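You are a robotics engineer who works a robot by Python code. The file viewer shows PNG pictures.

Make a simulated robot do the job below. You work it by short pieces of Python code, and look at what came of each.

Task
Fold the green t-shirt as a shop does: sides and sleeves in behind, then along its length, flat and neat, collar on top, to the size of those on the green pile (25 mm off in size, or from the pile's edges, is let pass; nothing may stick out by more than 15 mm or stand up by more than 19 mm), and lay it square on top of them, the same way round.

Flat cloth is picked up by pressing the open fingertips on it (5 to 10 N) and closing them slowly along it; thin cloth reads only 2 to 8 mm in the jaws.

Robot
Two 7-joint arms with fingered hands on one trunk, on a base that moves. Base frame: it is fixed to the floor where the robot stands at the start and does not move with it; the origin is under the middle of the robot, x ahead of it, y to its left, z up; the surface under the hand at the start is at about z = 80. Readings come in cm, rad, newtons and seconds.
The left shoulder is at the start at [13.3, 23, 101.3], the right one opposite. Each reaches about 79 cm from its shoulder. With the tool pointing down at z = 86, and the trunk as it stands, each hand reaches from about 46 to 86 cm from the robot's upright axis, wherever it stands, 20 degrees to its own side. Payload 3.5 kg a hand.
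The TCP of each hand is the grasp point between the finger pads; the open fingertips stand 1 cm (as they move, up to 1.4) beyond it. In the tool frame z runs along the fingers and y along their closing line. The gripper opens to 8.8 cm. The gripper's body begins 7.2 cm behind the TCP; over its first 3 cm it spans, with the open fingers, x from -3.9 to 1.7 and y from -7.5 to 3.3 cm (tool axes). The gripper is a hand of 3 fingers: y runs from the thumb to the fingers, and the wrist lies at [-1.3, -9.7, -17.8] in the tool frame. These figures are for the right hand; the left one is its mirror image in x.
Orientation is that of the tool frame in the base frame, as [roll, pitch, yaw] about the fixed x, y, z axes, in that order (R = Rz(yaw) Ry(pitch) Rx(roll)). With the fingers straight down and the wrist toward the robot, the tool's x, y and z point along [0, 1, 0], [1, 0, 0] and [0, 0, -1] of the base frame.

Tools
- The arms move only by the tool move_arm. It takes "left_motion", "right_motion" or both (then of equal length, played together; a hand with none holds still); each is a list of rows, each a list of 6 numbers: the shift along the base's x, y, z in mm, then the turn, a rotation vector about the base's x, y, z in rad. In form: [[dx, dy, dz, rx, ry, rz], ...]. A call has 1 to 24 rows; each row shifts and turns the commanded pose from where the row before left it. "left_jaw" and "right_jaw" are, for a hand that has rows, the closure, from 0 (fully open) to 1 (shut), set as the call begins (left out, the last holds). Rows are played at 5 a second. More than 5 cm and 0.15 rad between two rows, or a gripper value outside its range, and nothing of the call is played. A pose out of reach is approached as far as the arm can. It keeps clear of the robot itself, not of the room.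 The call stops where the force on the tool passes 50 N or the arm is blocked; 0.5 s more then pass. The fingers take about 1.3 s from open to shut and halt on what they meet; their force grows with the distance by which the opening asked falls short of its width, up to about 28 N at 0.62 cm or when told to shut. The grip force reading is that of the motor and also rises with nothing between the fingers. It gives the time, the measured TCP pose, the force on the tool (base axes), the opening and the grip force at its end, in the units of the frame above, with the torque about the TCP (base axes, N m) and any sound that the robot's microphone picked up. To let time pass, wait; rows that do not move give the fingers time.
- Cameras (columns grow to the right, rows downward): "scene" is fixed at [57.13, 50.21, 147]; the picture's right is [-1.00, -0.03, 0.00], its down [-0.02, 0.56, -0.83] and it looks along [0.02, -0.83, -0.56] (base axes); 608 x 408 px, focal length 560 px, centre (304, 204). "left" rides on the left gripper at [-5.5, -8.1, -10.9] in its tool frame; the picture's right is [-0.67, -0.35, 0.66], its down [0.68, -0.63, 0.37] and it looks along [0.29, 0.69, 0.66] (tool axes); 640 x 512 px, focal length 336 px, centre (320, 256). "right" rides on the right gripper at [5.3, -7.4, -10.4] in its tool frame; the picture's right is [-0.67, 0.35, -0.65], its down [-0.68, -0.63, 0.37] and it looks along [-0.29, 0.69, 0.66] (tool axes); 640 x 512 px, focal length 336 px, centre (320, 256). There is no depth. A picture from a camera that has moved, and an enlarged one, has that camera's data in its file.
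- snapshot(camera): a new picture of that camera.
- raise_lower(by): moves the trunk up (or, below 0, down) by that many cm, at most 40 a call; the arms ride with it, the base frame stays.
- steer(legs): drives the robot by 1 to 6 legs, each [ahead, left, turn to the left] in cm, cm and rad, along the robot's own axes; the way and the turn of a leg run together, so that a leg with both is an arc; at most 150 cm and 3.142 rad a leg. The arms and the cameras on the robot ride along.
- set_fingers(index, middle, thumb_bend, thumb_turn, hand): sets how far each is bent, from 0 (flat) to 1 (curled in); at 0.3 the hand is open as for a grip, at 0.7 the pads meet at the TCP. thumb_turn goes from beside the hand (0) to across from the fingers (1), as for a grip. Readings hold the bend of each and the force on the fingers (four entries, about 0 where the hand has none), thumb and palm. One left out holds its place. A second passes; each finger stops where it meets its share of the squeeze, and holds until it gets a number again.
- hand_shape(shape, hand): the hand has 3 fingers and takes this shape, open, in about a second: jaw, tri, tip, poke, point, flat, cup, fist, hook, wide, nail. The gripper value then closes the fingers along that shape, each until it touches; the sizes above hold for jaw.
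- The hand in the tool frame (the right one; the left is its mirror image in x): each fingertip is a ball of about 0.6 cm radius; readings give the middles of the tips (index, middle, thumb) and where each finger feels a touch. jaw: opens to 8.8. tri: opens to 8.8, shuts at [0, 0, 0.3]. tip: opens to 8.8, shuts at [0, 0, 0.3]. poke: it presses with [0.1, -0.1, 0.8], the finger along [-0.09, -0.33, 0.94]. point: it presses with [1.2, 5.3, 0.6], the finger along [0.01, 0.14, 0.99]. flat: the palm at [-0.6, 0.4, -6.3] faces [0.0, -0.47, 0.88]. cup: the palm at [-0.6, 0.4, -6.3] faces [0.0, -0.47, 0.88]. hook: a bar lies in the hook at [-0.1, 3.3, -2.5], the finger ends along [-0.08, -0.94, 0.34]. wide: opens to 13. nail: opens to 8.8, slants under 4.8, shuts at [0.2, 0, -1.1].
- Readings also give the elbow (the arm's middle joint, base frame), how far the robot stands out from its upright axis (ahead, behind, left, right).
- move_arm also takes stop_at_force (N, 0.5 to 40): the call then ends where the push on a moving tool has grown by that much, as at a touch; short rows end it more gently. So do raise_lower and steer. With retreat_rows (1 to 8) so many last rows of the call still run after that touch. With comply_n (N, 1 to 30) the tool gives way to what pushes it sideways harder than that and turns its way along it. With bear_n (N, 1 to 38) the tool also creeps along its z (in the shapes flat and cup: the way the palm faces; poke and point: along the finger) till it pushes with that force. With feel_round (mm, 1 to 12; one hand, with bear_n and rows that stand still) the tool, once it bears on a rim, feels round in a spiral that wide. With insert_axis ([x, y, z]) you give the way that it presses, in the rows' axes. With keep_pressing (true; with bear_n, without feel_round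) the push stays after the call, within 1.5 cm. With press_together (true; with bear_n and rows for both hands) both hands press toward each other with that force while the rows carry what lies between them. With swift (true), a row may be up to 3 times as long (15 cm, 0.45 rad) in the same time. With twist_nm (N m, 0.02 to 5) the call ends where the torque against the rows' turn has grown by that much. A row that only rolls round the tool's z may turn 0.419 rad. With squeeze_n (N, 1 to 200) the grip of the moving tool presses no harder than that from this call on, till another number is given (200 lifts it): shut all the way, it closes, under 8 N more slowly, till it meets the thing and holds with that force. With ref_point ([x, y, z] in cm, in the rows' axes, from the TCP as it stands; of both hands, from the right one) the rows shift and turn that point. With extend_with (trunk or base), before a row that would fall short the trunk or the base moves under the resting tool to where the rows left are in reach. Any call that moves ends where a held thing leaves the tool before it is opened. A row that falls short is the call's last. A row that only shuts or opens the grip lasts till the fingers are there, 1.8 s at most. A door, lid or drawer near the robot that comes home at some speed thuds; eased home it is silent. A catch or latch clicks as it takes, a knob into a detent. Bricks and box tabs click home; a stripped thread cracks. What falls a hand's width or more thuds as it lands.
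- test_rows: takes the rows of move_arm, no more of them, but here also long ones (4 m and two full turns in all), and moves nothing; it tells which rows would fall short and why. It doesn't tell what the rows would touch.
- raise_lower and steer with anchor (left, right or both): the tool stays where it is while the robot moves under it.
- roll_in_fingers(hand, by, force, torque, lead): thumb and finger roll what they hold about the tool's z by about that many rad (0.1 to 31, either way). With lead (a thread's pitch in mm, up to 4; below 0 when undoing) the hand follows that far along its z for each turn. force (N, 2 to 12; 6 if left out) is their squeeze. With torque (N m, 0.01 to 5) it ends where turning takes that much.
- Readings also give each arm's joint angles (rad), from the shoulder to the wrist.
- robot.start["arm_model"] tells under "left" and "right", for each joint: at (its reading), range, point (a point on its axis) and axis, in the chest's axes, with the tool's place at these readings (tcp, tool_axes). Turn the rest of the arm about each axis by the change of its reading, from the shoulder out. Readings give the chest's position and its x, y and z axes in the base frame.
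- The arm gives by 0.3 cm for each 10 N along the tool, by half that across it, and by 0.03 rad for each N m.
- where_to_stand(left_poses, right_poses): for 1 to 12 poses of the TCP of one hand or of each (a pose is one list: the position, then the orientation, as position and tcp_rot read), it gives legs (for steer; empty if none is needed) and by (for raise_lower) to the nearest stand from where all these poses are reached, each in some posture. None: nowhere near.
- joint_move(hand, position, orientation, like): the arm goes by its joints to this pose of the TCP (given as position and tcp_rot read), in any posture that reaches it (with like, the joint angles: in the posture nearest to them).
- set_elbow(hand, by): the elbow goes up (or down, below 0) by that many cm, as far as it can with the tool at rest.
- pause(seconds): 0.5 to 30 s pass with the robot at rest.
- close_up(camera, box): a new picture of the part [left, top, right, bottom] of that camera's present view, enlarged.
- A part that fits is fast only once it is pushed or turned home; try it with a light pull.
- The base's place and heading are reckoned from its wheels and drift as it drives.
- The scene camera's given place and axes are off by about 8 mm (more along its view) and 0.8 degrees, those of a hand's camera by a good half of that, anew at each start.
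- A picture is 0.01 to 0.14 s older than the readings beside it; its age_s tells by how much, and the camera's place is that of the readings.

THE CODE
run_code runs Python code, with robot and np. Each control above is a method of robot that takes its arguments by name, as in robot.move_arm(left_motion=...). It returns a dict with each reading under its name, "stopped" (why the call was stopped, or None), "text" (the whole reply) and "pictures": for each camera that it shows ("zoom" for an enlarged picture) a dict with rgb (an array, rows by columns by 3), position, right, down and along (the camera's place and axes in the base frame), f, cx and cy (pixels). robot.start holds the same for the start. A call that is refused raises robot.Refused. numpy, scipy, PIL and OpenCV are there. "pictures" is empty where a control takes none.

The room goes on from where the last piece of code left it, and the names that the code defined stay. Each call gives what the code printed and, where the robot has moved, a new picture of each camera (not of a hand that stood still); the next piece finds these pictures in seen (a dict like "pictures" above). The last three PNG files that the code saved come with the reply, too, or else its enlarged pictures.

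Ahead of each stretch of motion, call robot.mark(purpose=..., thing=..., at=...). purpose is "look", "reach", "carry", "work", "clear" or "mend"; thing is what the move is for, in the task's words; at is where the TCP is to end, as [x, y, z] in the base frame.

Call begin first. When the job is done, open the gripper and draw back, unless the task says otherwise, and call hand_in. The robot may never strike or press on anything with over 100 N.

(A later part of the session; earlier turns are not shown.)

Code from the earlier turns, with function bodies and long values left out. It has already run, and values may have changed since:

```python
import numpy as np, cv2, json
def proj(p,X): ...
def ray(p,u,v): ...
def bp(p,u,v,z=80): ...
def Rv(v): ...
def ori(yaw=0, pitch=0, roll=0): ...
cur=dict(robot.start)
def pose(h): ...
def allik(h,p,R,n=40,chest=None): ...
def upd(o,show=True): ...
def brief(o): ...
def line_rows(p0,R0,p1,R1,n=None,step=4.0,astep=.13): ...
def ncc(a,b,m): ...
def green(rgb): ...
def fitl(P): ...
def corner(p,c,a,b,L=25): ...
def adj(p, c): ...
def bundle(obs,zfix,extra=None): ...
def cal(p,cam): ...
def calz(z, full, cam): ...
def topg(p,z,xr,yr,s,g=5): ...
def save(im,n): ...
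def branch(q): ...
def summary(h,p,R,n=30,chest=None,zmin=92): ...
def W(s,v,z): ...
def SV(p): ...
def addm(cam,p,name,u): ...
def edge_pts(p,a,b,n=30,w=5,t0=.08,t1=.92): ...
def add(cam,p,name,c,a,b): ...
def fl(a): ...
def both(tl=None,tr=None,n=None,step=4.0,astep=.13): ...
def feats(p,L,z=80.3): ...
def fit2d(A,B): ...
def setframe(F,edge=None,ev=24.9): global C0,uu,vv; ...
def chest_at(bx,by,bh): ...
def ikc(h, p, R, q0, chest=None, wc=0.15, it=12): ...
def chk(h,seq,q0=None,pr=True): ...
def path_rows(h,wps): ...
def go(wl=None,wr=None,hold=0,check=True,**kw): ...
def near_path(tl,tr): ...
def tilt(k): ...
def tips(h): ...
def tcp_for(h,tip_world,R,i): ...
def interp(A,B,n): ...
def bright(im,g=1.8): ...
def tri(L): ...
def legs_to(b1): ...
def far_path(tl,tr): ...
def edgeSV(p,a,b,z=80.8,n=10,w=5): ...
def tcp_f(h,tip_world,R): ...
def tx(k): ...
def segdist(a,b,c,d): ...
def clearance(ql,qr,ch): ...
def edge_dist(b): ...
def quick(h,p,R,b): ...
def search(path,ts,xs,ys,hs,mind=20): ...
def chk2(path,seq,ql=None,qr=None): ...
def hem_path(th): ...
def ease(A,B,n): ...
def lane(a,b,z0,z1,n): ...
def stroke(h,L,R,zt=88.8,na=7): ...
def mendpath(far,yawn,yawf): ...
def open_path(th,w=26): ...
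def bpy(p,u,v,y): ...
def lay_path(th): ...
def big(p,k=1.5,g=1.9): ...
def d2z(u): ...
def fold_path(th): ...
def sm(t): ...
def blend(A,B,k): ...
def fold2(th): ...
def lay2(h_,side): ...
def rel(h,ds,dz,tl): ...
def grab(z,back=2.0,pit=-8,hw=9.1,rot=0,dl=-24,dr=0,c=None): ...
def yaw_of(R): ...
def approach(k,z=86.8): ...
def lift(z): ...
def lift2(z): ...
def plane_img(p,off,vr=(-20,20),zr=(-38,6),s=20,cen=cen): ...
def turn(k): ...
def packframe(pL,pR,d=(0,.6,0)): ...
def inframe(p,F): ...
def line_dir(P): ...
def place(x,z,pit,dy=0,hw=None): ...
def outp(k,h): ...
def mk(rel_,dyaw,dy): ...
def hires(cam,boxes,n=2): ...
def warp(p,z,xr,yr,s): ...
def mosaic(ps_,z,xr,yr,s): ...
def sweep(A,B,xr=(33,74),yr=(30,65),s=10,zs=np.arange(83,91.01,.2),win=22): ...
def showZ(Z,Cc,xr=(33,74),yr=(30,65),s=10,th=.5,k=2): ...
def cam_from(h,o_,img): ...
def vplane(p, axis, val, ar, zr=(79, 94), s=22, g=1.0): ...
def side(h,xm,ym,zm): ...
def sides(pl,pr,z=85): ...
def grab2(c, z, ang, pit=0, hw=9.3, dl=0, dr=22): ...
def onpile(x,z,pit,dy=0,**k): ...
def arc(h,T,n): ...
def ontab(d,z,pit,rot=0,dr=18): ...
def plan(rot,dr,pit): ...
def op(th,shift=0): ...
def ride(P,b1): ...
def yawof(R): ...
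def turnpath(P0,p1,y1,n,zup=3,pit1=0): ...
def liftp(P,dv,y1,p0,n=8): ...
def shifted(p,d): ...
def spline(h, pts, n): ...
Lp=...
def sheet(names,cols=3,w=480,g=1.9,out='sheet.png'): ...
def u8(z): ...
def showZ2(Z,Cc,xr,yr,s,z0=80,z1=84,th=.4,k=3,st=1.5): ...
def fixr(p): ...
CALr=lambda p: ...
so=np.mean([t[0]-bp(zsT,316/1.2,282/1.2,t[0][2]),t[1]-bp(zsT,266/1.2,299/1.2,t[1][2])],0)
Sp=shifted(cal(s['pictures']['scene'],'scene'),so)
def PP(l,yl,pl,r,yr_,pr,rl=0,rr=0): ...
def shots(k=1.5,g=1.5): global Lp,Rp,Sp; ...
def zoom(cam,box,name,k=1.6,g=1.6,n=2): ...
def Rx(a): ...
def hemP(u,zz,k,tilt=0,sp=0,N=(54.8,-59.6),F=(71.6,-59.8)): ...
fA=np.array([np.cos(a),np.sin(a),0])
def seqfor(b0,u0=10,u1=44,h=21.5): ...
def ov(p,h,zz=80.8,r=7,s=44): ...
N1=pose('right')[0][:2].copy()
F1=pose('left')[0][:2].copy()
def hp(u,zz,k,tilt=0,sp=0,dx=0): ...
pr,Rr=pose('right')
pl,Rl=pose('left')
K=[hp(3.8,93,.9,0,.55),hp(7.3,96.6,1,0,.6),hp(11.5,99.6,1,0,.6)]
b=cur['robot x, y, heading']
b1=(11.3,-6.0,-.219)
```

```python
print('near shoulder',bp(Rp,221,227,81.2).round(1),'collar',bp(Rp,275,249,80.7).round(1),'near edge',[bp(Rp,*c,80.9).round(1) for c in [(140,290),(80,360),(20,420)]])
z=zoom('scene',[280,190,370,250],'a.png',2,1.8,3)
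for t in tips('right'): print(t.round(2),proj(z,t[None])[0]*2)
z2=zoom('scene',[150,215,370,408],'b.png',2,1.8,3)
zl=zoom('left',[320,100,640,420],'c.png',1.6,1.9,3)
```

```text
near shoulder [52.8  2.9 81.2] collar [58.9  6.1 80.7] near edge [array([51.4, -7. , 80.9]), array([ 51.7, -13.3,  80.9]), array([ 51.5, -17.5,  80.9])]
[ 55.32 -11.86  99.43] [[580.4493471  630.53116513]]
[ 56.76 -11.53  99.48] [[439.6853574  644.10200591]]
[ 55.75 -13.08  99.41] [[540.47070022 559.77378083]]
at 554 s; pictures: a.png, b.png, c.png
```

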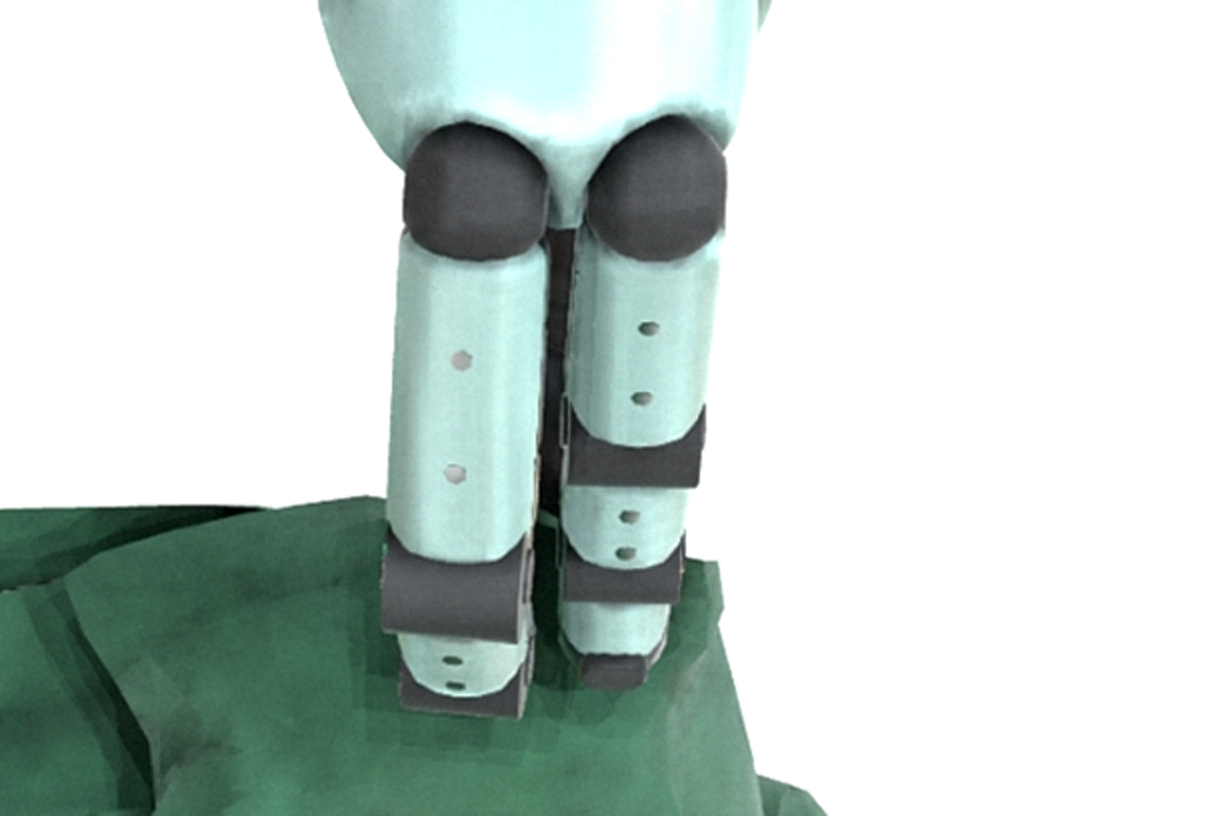

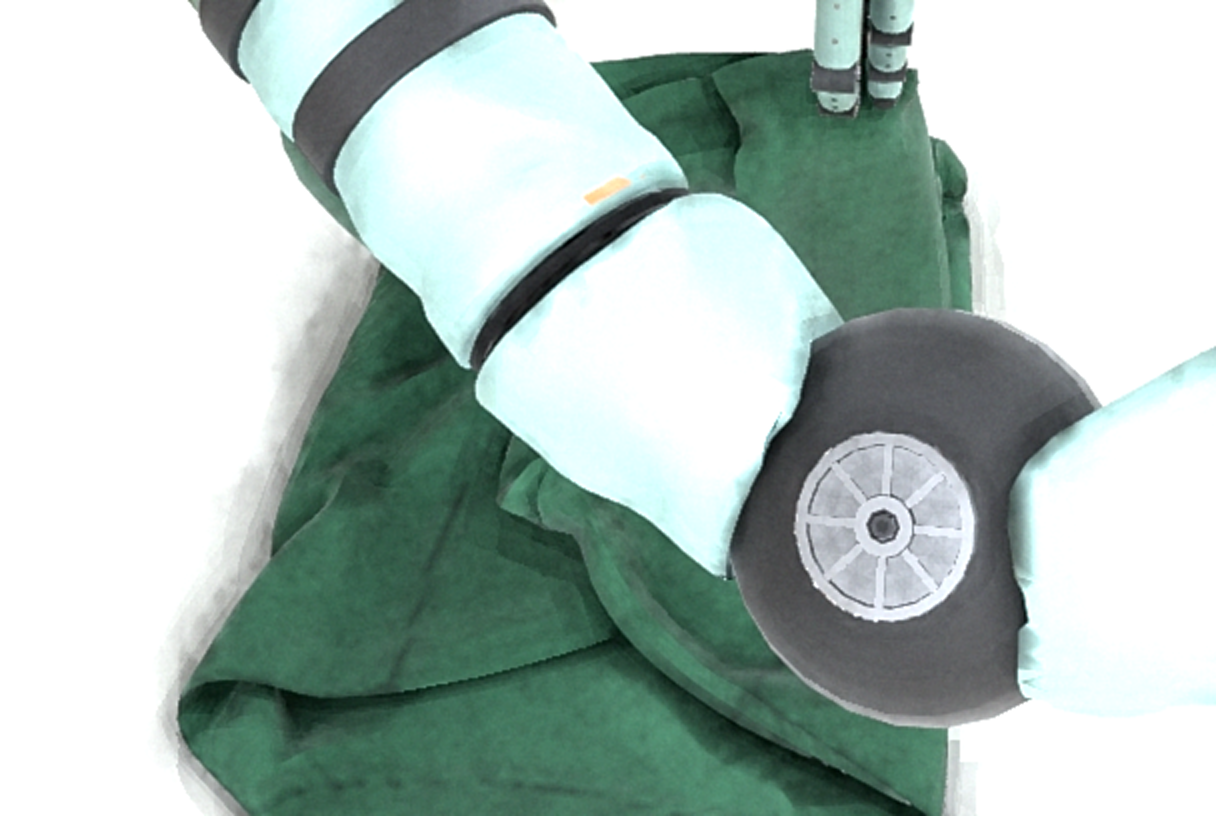

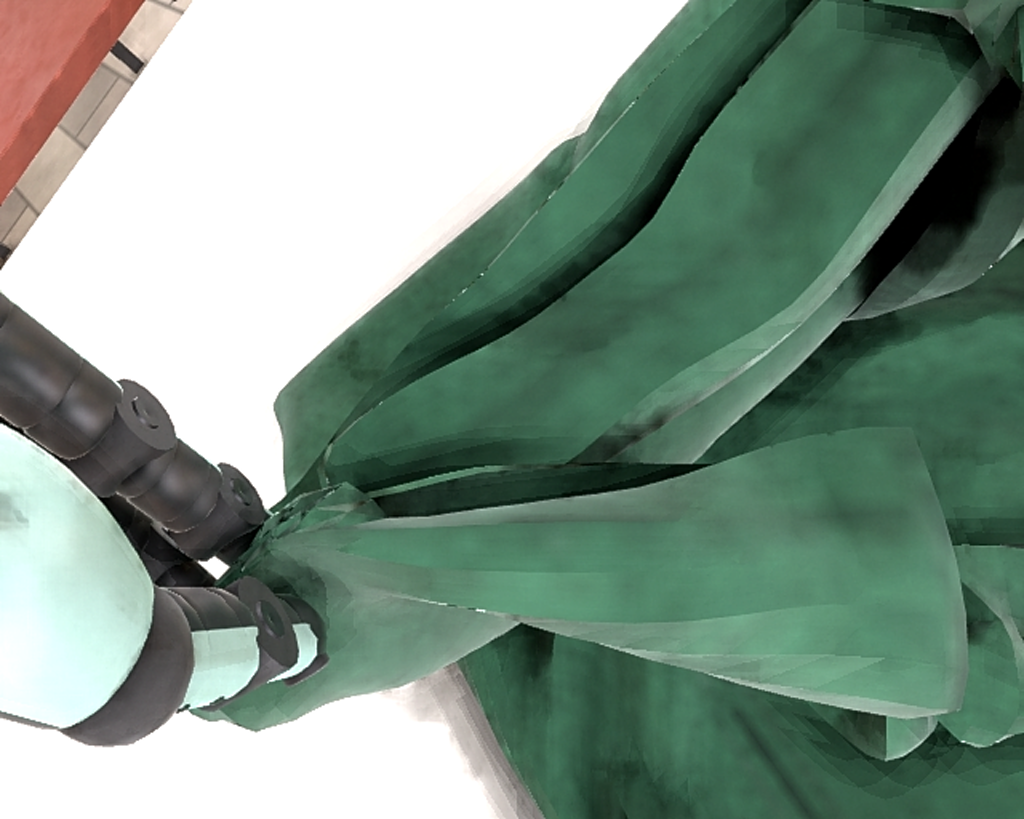

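```python
pl=pose('left')[0]
for c in [(915,428),(965,700),(890,715),(700,465),(520,622)]:
    d=ray(zl,c[0]/1.6,c[1]/1.6);o_=zl['position']
    print(c,[( (o_+t*d).round(1).tolist(),round(float(np.linalg.norm(o_+t*d-pl)),1)) for t in (13,15,17,19)])
zr=zoom('right',[340,330,600,512],'a.png',1.6,2.0,3)
```

```text
(915, 428) [([65.3, -8.0, 98.6], 9.3), ([64.9, -8.5, 96.7], 9.8), ([64.5, -9.1, 94.8], 10.6), ([64.1, -9.7, 93.0], 11.8)]
(965, 700) [([67.2, -5.7, 97.9], 9.3), ([67.1, -6.0, 95.9], 9.8), ([67.0, -6.2, 93.9], 10.6), ([66.9, -6.4, 91.9], 11.8)]
(890, 715) [([67.9, -6.0, 97.9], 8.6), ([67.9, -6.3, 95.9], 9.1), ([67.9, -6.5, 93.9], 9.9), ([67.9, -6.8, 91.9], 11.0)]
(700, 465) [([67.2, -9.2, 98.8], 7.0), ([67.1, -9.9, 96.9], 7.3), ([67.0, -10.7, 95.1], 8.1), ([66.9, -11.5, 93.2], 9.2)]
(520, 622) [([70.3, -9.1, 98.9], 4.6), ([70.7, -9.8, 97.1], 4.5), ([71.1, -10.6, 95.3], 5.3), ([71.4, -11.3, 93.5], 6.6)]
at 554 s; pictures: a.png
```

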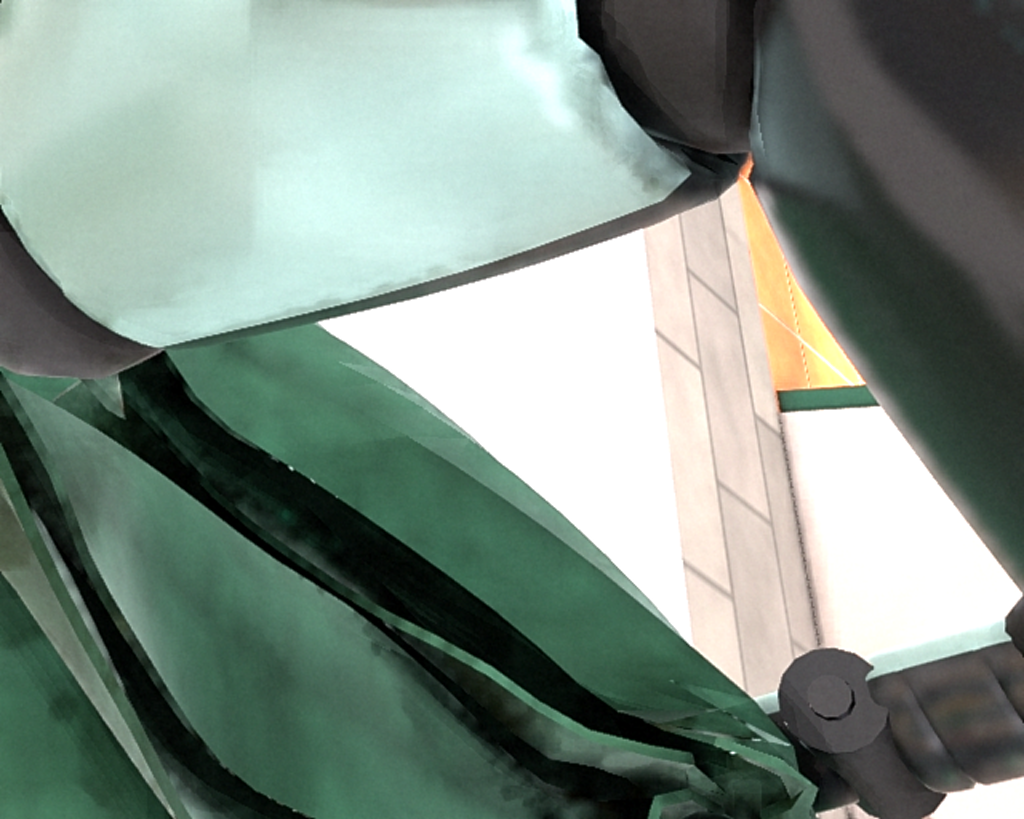

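```python
def hq(y,zz,tilt,cx,ang,hw=8.8,dzl=0,dyr=0):
    a=np.radians(ang);f=np.array([np.cos(a),np.sin(a),0]);l=np.array([-f[1],f[0],0]);T=Rv(l*np.radians(tilt));c=np.array([cx,y,zz])
    return dict(right=(c+l*hw,T@ori(ang+dyr)),left=(c-l*hw+[0,0,dzl],T@ori(ang-180)))
K=[hq(-8.5,95.8,7,64.9,88.3),hq(-5.3,91.2,15,65.2,87.6,dzl=.1),hq(-3.4,87.4,22,65.4,87.2,dzl=.2)]
go(spline('left',[k['left'] for k in K],9),spline('right',[k['right'] for k in K],9))
shots();save(big(Rp,1.5,1.6),'b.png');save(big(Lp,1.5,1.6),'c.png')
Z=shifted(hires('scene',[[140,200,400,408]],3)[0],so+[.3,0,0])
save(topg(dict(Z,rgb=bright(Z['rgb'].astype(np.uint8),1.6)),82,(45,83),(-38,6),22,2),'a.png')
```

```text
t 556.0 stopped None base [11.44, -4.83, -0.216]
  left [74.15, -3.92, 87.52] [2.761, 0.0, -0.044] F [1.3, -3.3, 0.0] gap 0.0 grip 16.0 q [0.955, 0.475, -0.141, 1.049, 2.012, -1.703, -0.686]
  right [56.63, -3.02, 87.4] [-2.759, -0.003, 3.098] F [1.5, -0.2, -2.3] gap 0.08 grip 15.7 q [1.614, 0.236, -1.321, 1.319, 1.97, -1.484, 0.072]
at 556 s; pictures: scene, right, left, b.png, c.png, a.png
```

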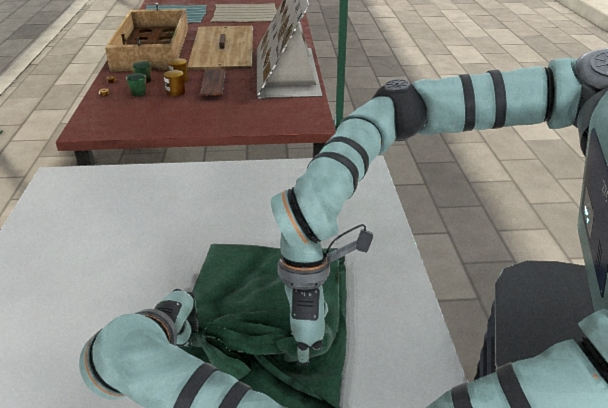

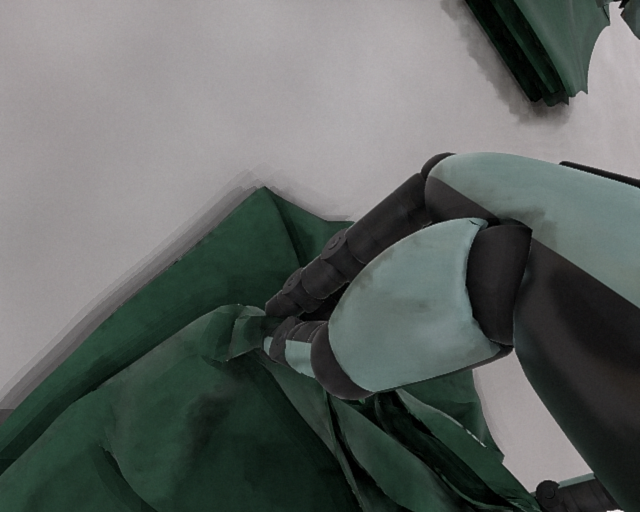

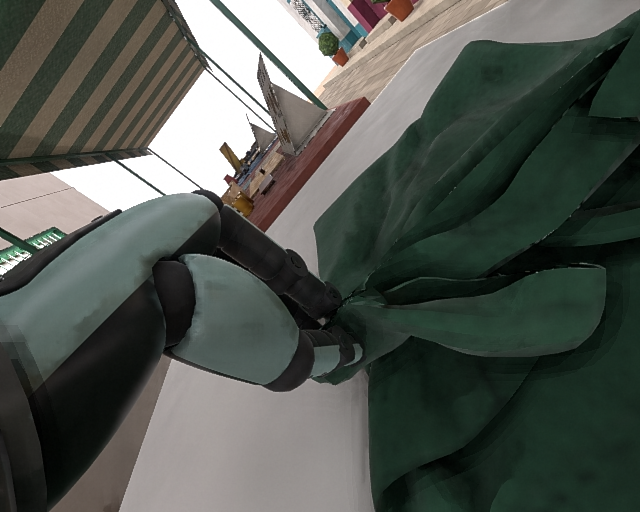

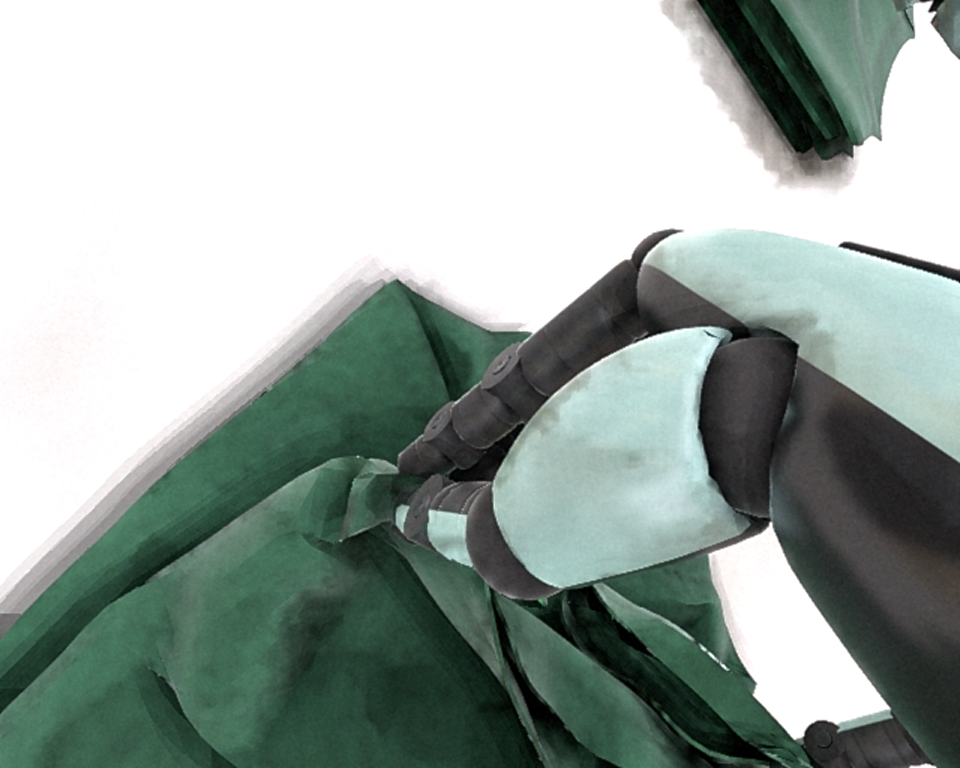

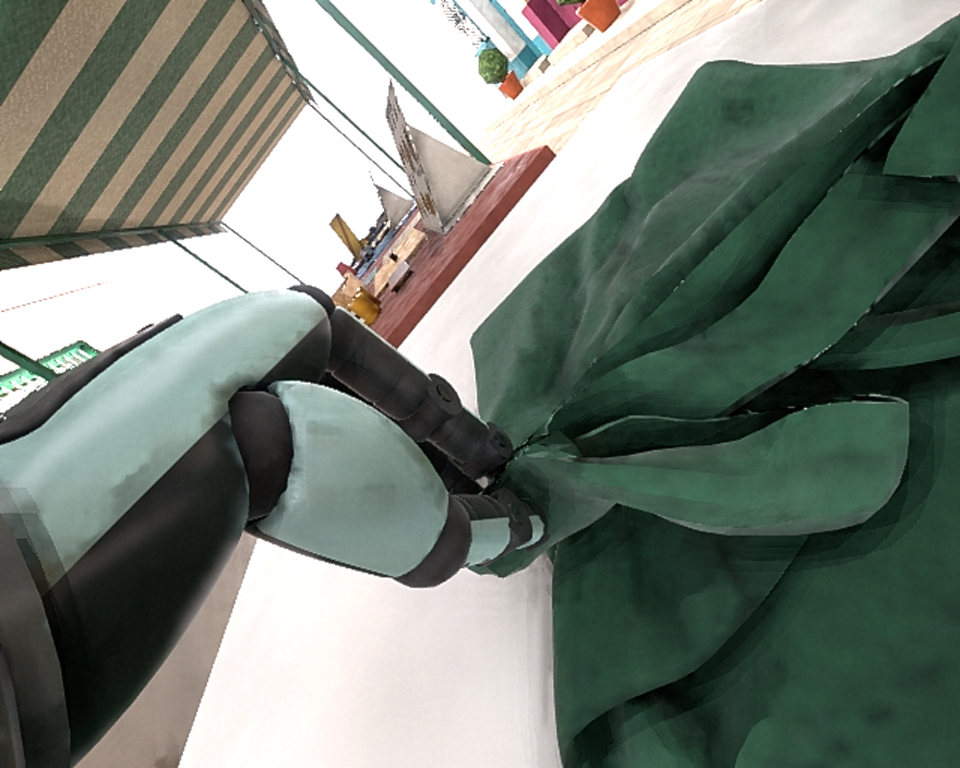

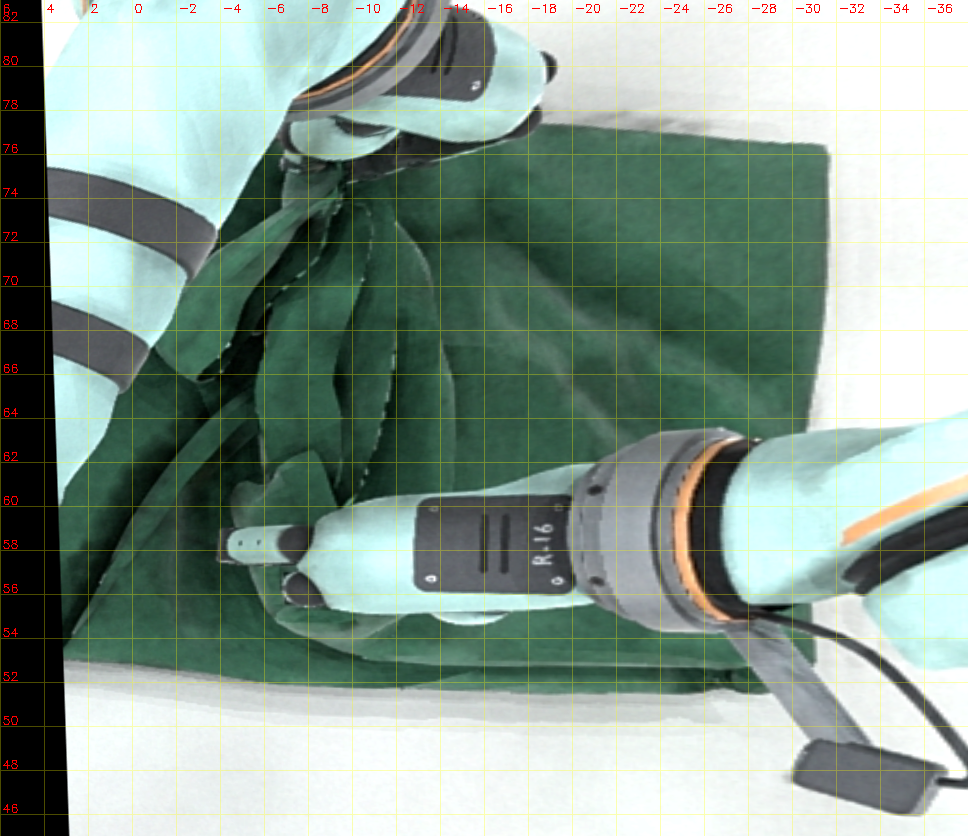

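```python
K=[hq(-2.9,85.3,25,65.3,87,dzl=.3),hq(-2.6,83.5,28,65.3,86.8,hw=8.9,dzl=.4)]
go(spline('left',[k['left'] for k in K],5),spline('right',[k['right'] for k in K],5))
shots();save(big(Rp,1.5,1.6),'b.png');save(big(Lp,1.5,1.6),'c.png')
Z=shifted(hires('scene',[[140,200,400,408]],3)[0],so+[.3,0,0])
save(topg(dict(Z,rgb=bright(Z['rgb'].astype(np.uint8),1.6)),82,(45,83),(-38,6),22,2),'a.png')
print(tips('left'),tips('right'))
```

```text
t 557.6 stopped None base [11.44, -4.83, -0.216]
  left [74.17, -3.11, 83.88] [2.651, -0.002, -0.06] F [1.3, -4.5, 0.0] gap 0.0 grip 16.1 q [0.925, 0.431, -0.07, 0.894, 2.077, -1.709, -0.892]
  right [56.42, -2.13, 83.55] [-2.653, 0.009, 3.08] F [1.3, 1.0, -2.4] gap 0.08 grip 15.3 q [1.606, 0.12, -1.398, 1.197, 1.918, -1.497, 0.101]
[[73.56475883 -3.35130082 83.72076108]
 [75.21023946 -3.4814858  83.55937536]
 [74.04134433 -2.27778957 83.04323628]] [[55.96466458 -1.92642873 83.21484571]
 [57.41578471 -1.64738447 83.08881125]
 [56.36305358 -3.02200938 83.76465408]]
at 558 s; pictures: scene, right, left, b.png, c.png, a.png
```

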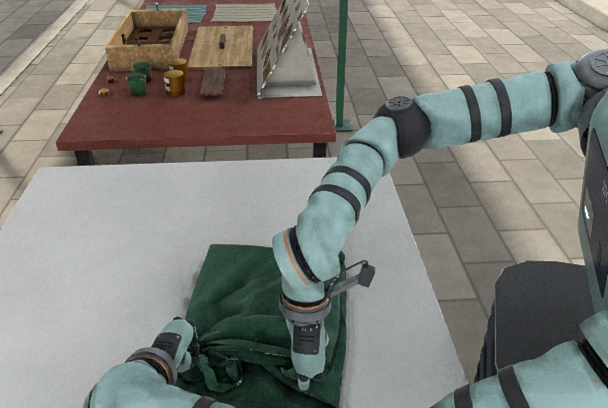

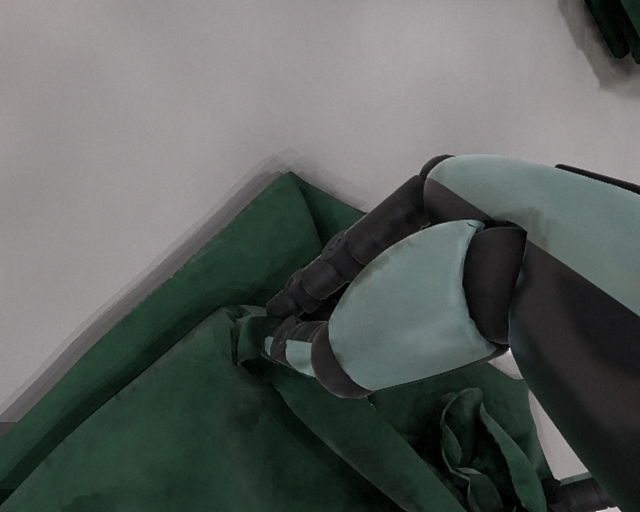

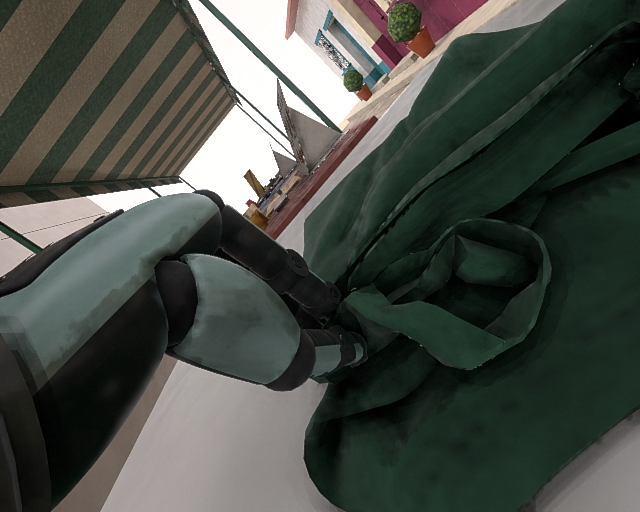

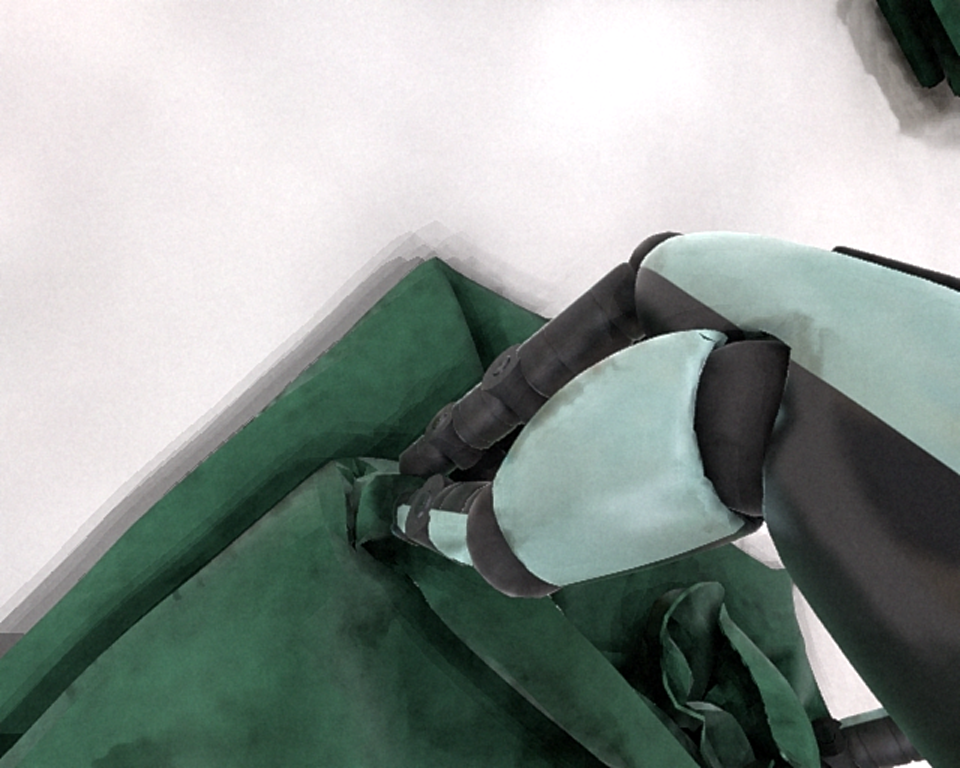

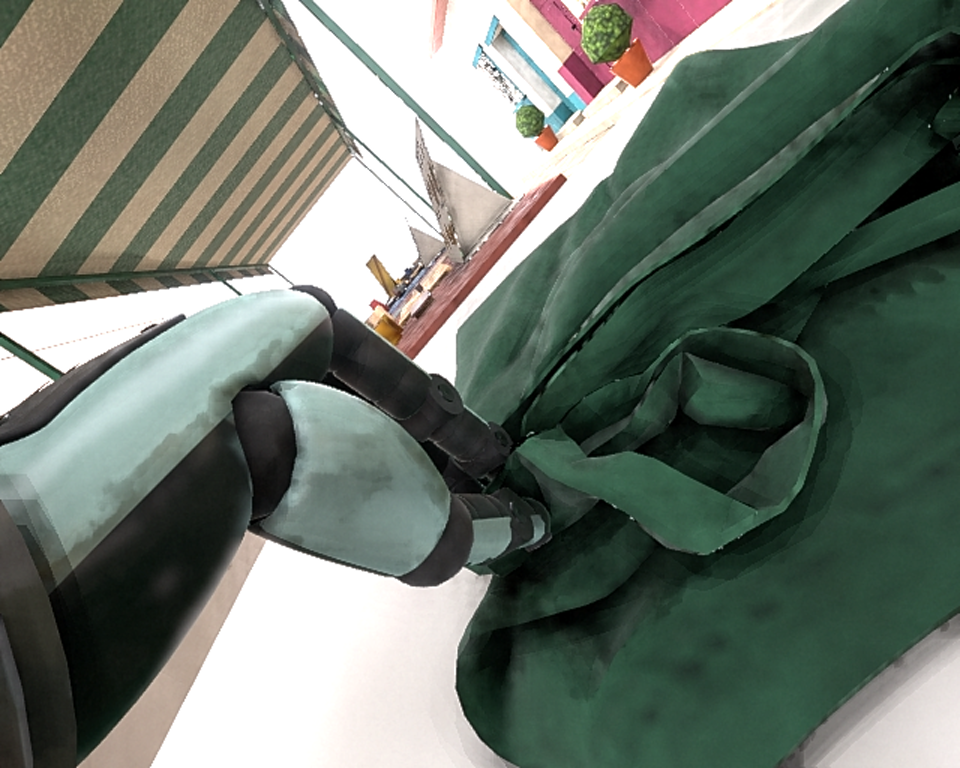

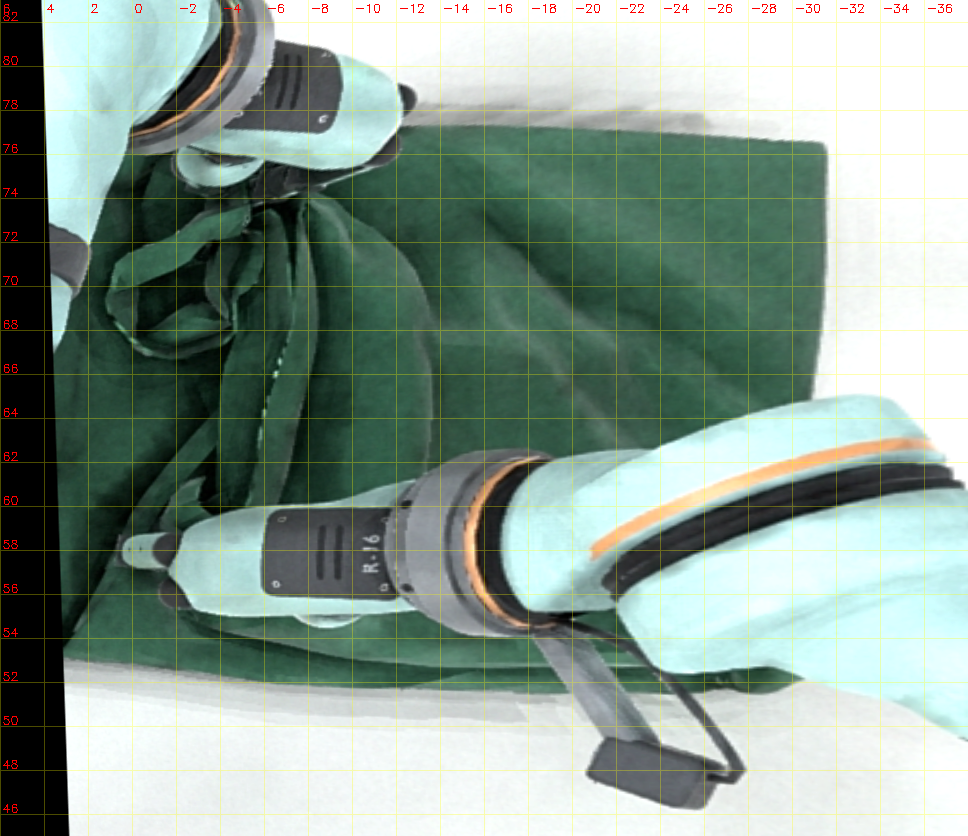

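```python
robot.mark(purpose='clear',thing='green t-shirt',at=[56,3,95])
K=[hq(-2.5,83.5,28,65.3,86.8,8.9,.4),hq(-2.1,83.5,28,65.3,86.8,8.95,.4),hq(-1.3,83.5,27,65.35,86.8,9.1,.4),hq(-.2,83.6,25,65.4,86.8,9.3,.3),hq(1,83.9,22,65.5,86.8,9.5,.2),hq(2.1,84.8,18,65.5,86.8,9.6),hq(3,86.5,13,65.5,86.8,9.6),hq(3.3,89,8,65.4,86.8,9.8),hq(3,92,4,65.2,86.8,10),hq(2,95,0,65,86.8,10.2)]
go([k['left'] for k in K],[k['right'] for k in K],left_jaw=.68,right_jaw=.68)
shots();save(big(Rp,1.5,1.6),'b.png');save(big(Lp,1.5,1.6),'c.png')
Z=shifted(hires('scene',[[140,200,400,408]],3)[0],so+[.3,0,0])
save(topg(dict(Z,rgb=bright(Z['rgb'].astype(np.uint8),1.6)),82,(45,83),(-38,6),22,2),'a.png')
```

```text
t 560.0 stopped None base [11.44, -4.83, -0.216]
  left [75.24, 1.48, 95.07] [3.14, -0.002, -0.052] F [0.1, -3.3, -0.7] gap 2.98 grip 0.1 q [1.164, 0.665, -0.326, 1.114, 2.068, -1.984, -0.321]
  right [54.75, 2.59, 94.96] [3.138, -0.002, 3.089] F [1.9, 1.2, -1.5] gap 2.96 grip 0.1 q [1.553, 0.304, -1.117, 1.513, 1.913, -1.276, 0.068]
at 560 s; pictures: scene, right, left, b.png, c.png, a.png
```

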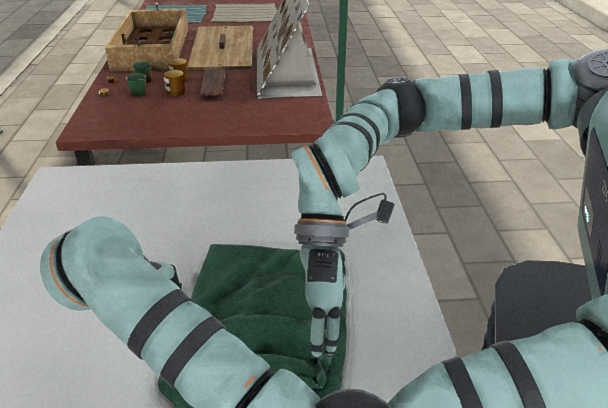

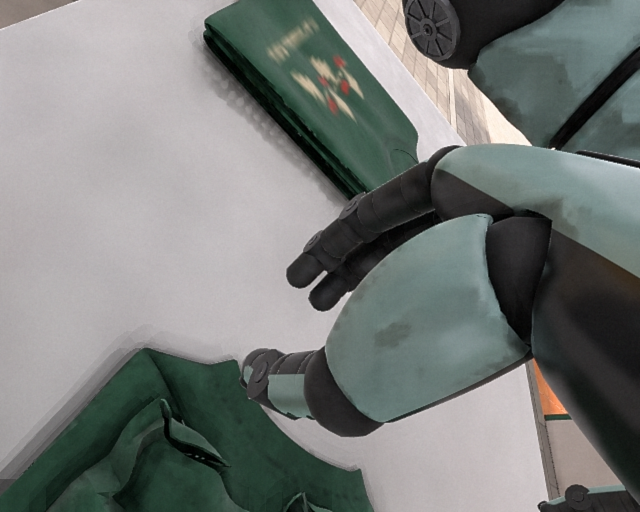

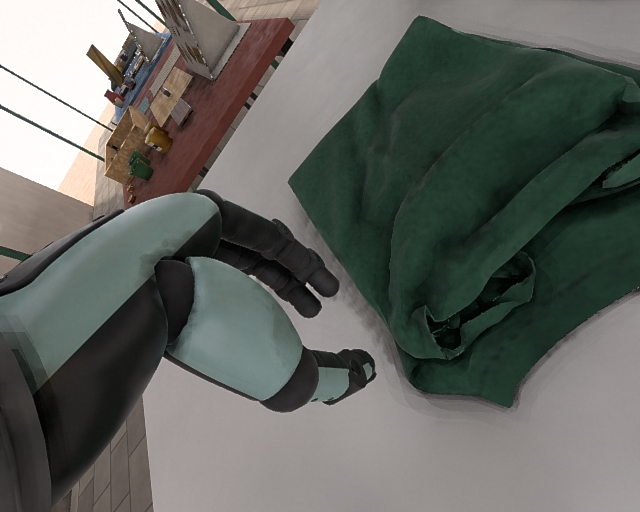

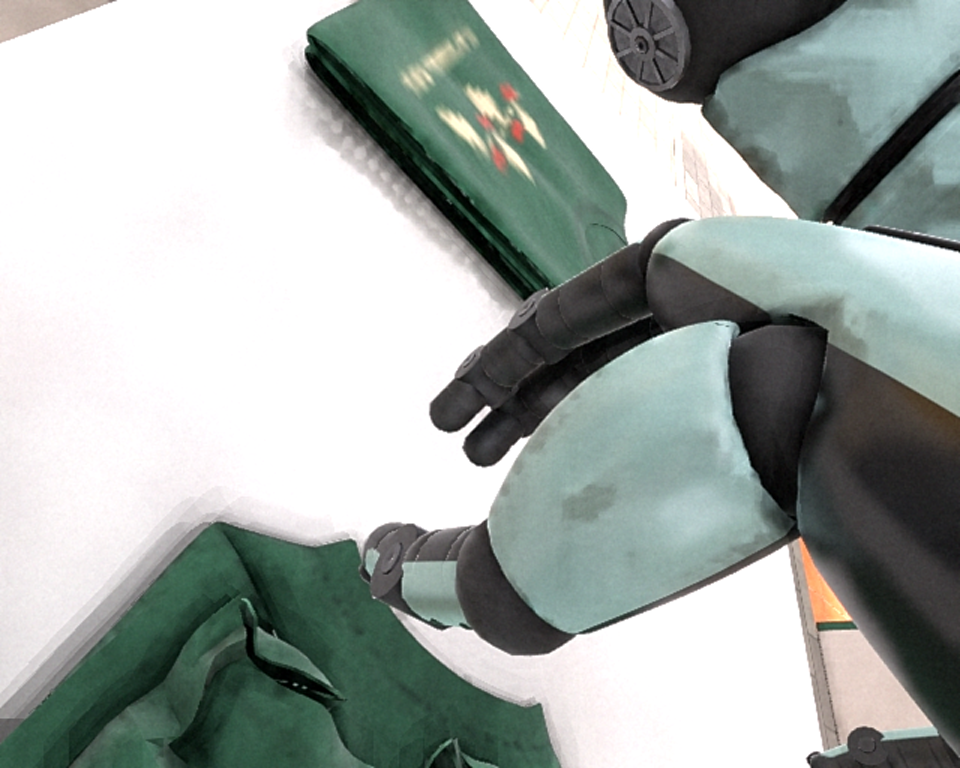

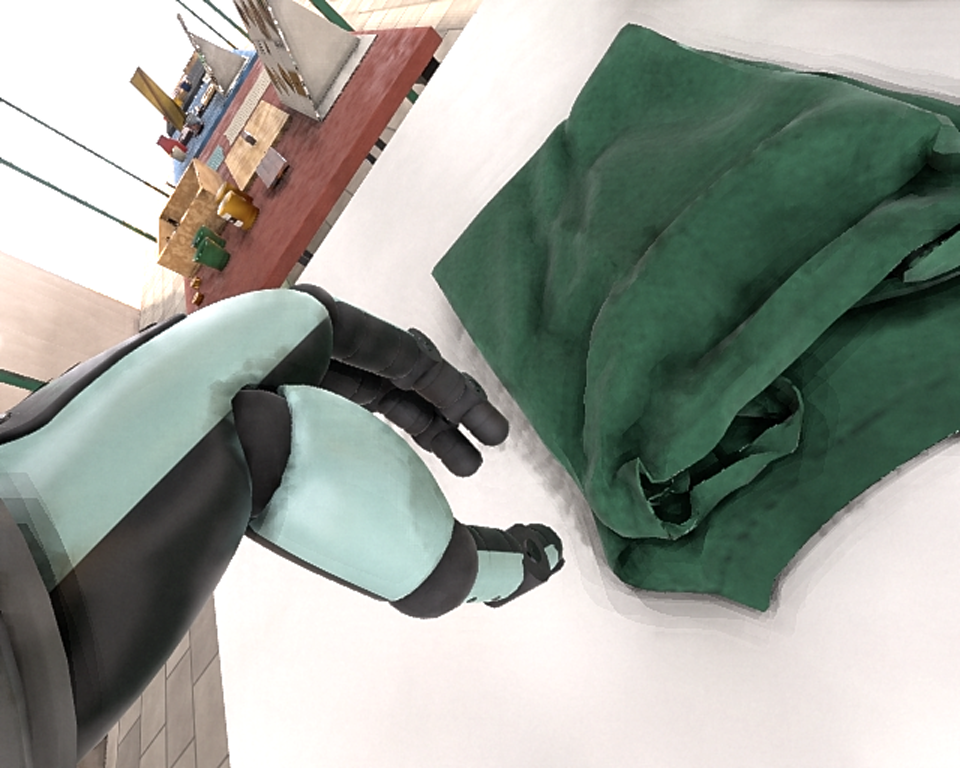

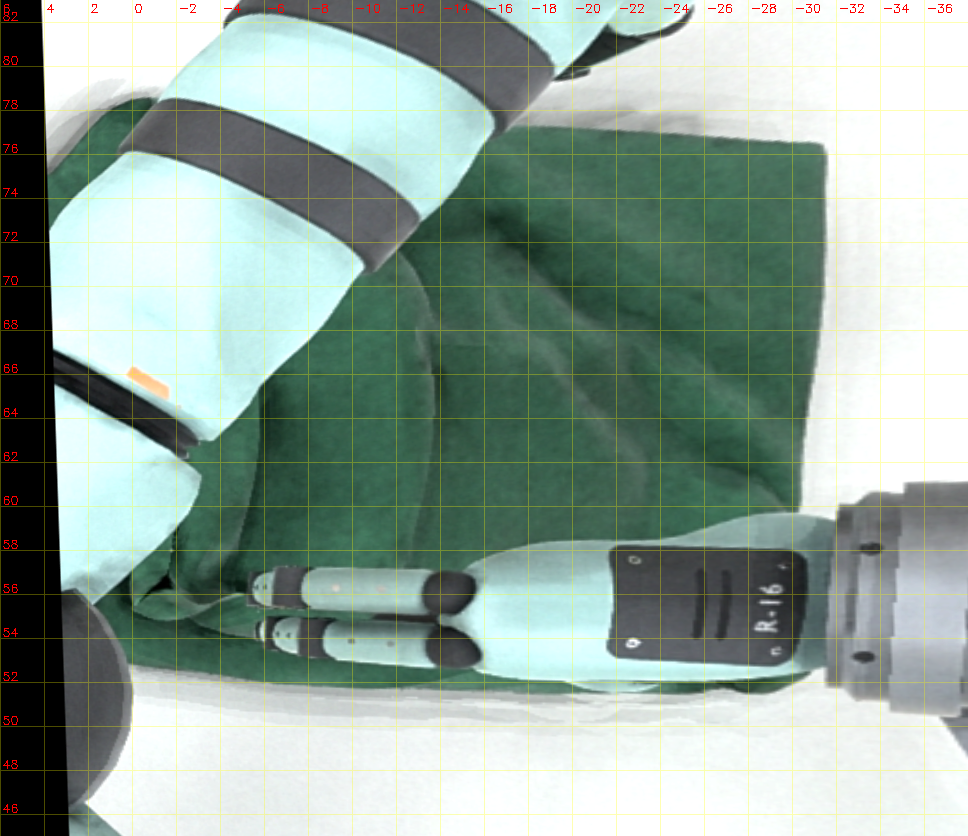

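```python
zl=zoom('left',[370,200,600,420],'a.png',1.7,2.0,4)
zr=zoom('right',[60,330,330,512],'b.png',1.7,2.0,4)
save(topg(dict(Lp,rgb=bright(Lp['rgb'],1.9)),83,(49,81),(-33,8),26,2),'c.png')
```

```text
at 560 s; pictures: a.png, b.png, c.png
```

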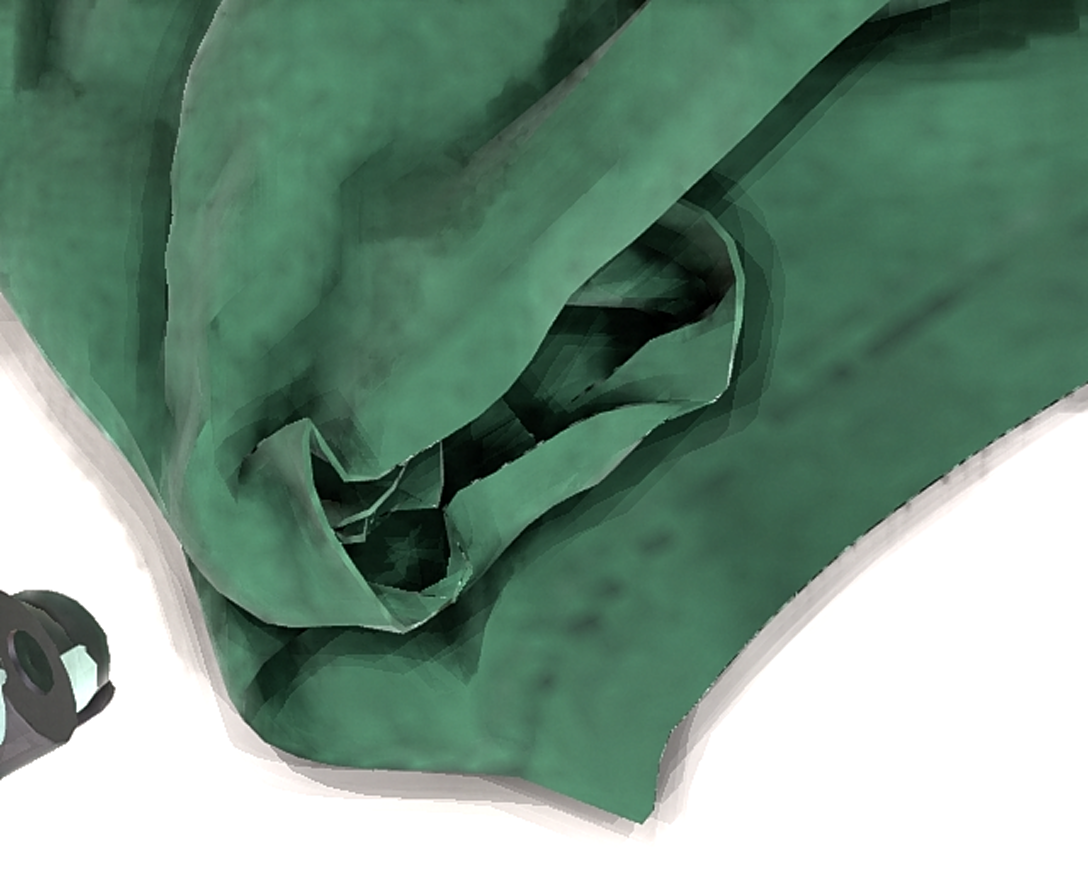

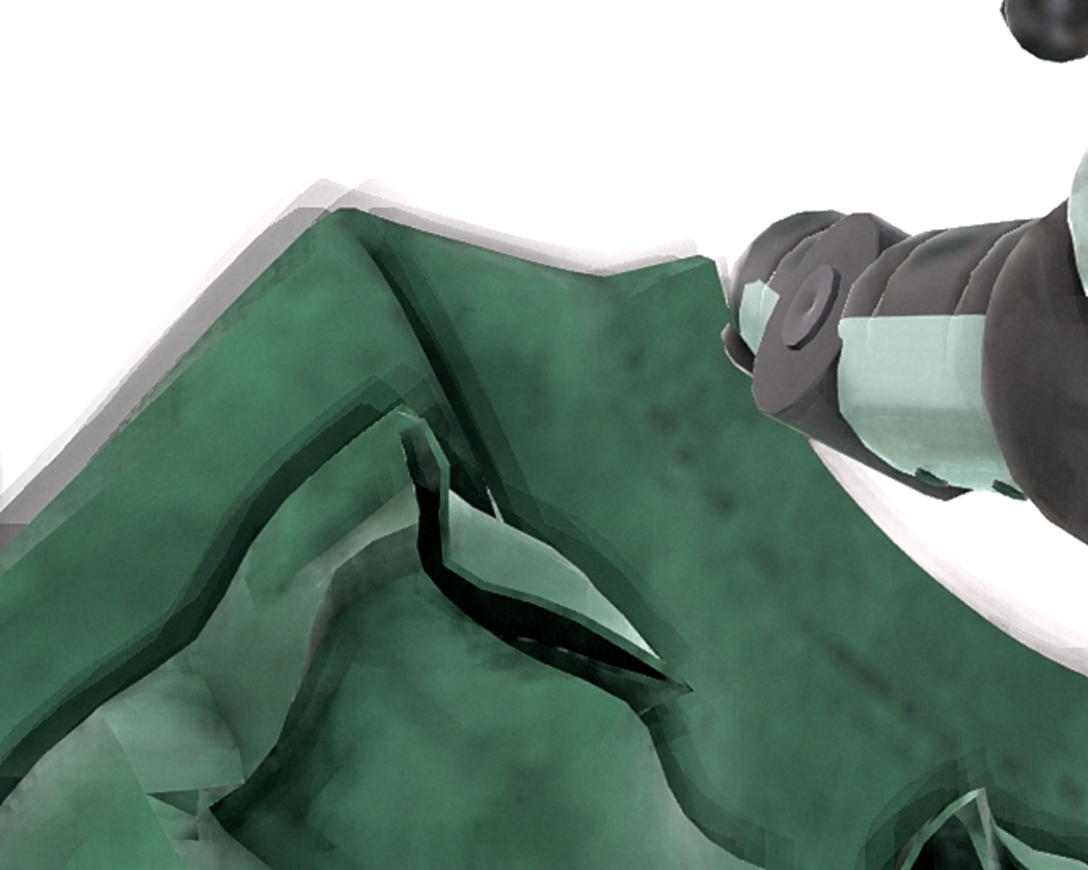

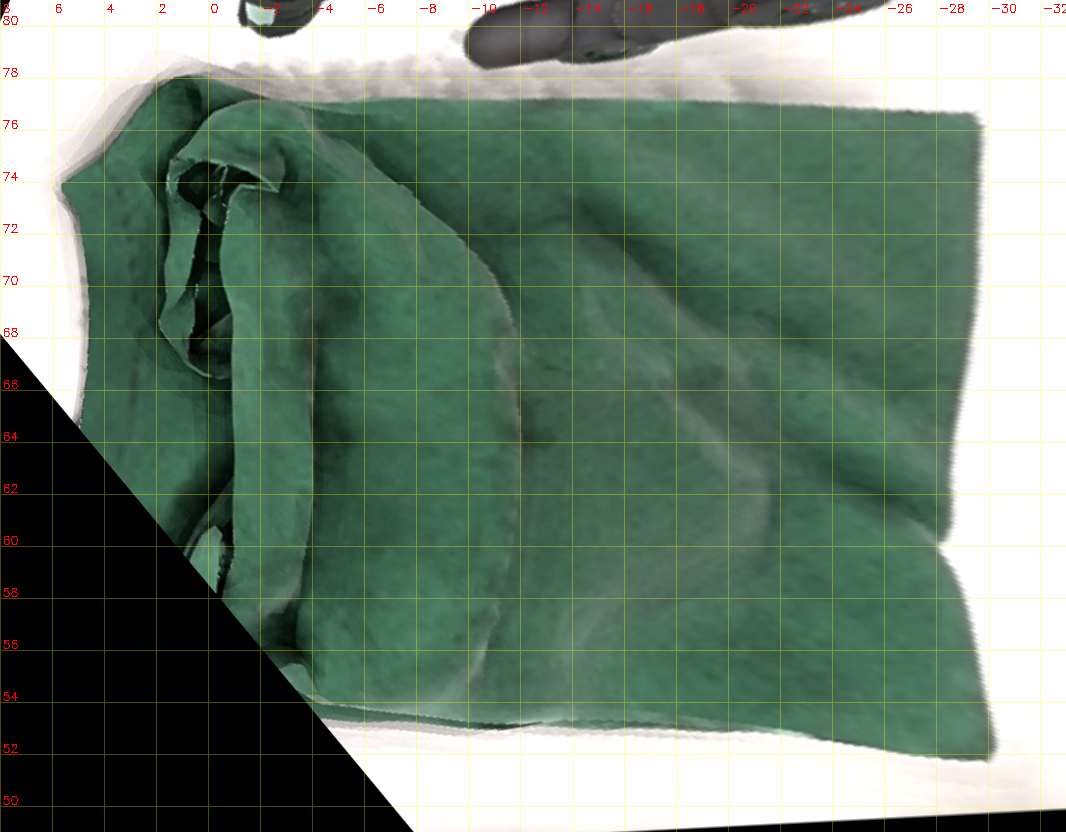

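```python
SA=[shifted(q,so+[.3,0,0]) for q in hires('scene',[[180,235,340,342],[200,300,360,408]],5)]
LA=hires('left',[[280,0,560,224],[400,20,640,212],[360,150,640,374]],5)
xr,yr=(50,80),(-33,3)
Zm,Cc=sweep(SA,LA,xr,yr,10,np.arange(80.6,89.01,.2),24)
save(showZ2(Zm,Cc,xr,yr,10,81,88,.3,3,1.5),'a.png')
z=zoom('scene',[170,230,370,408],'b.png',2,2.0,4)
```

```text
at 560 s; pictures: a.png, b.png
```

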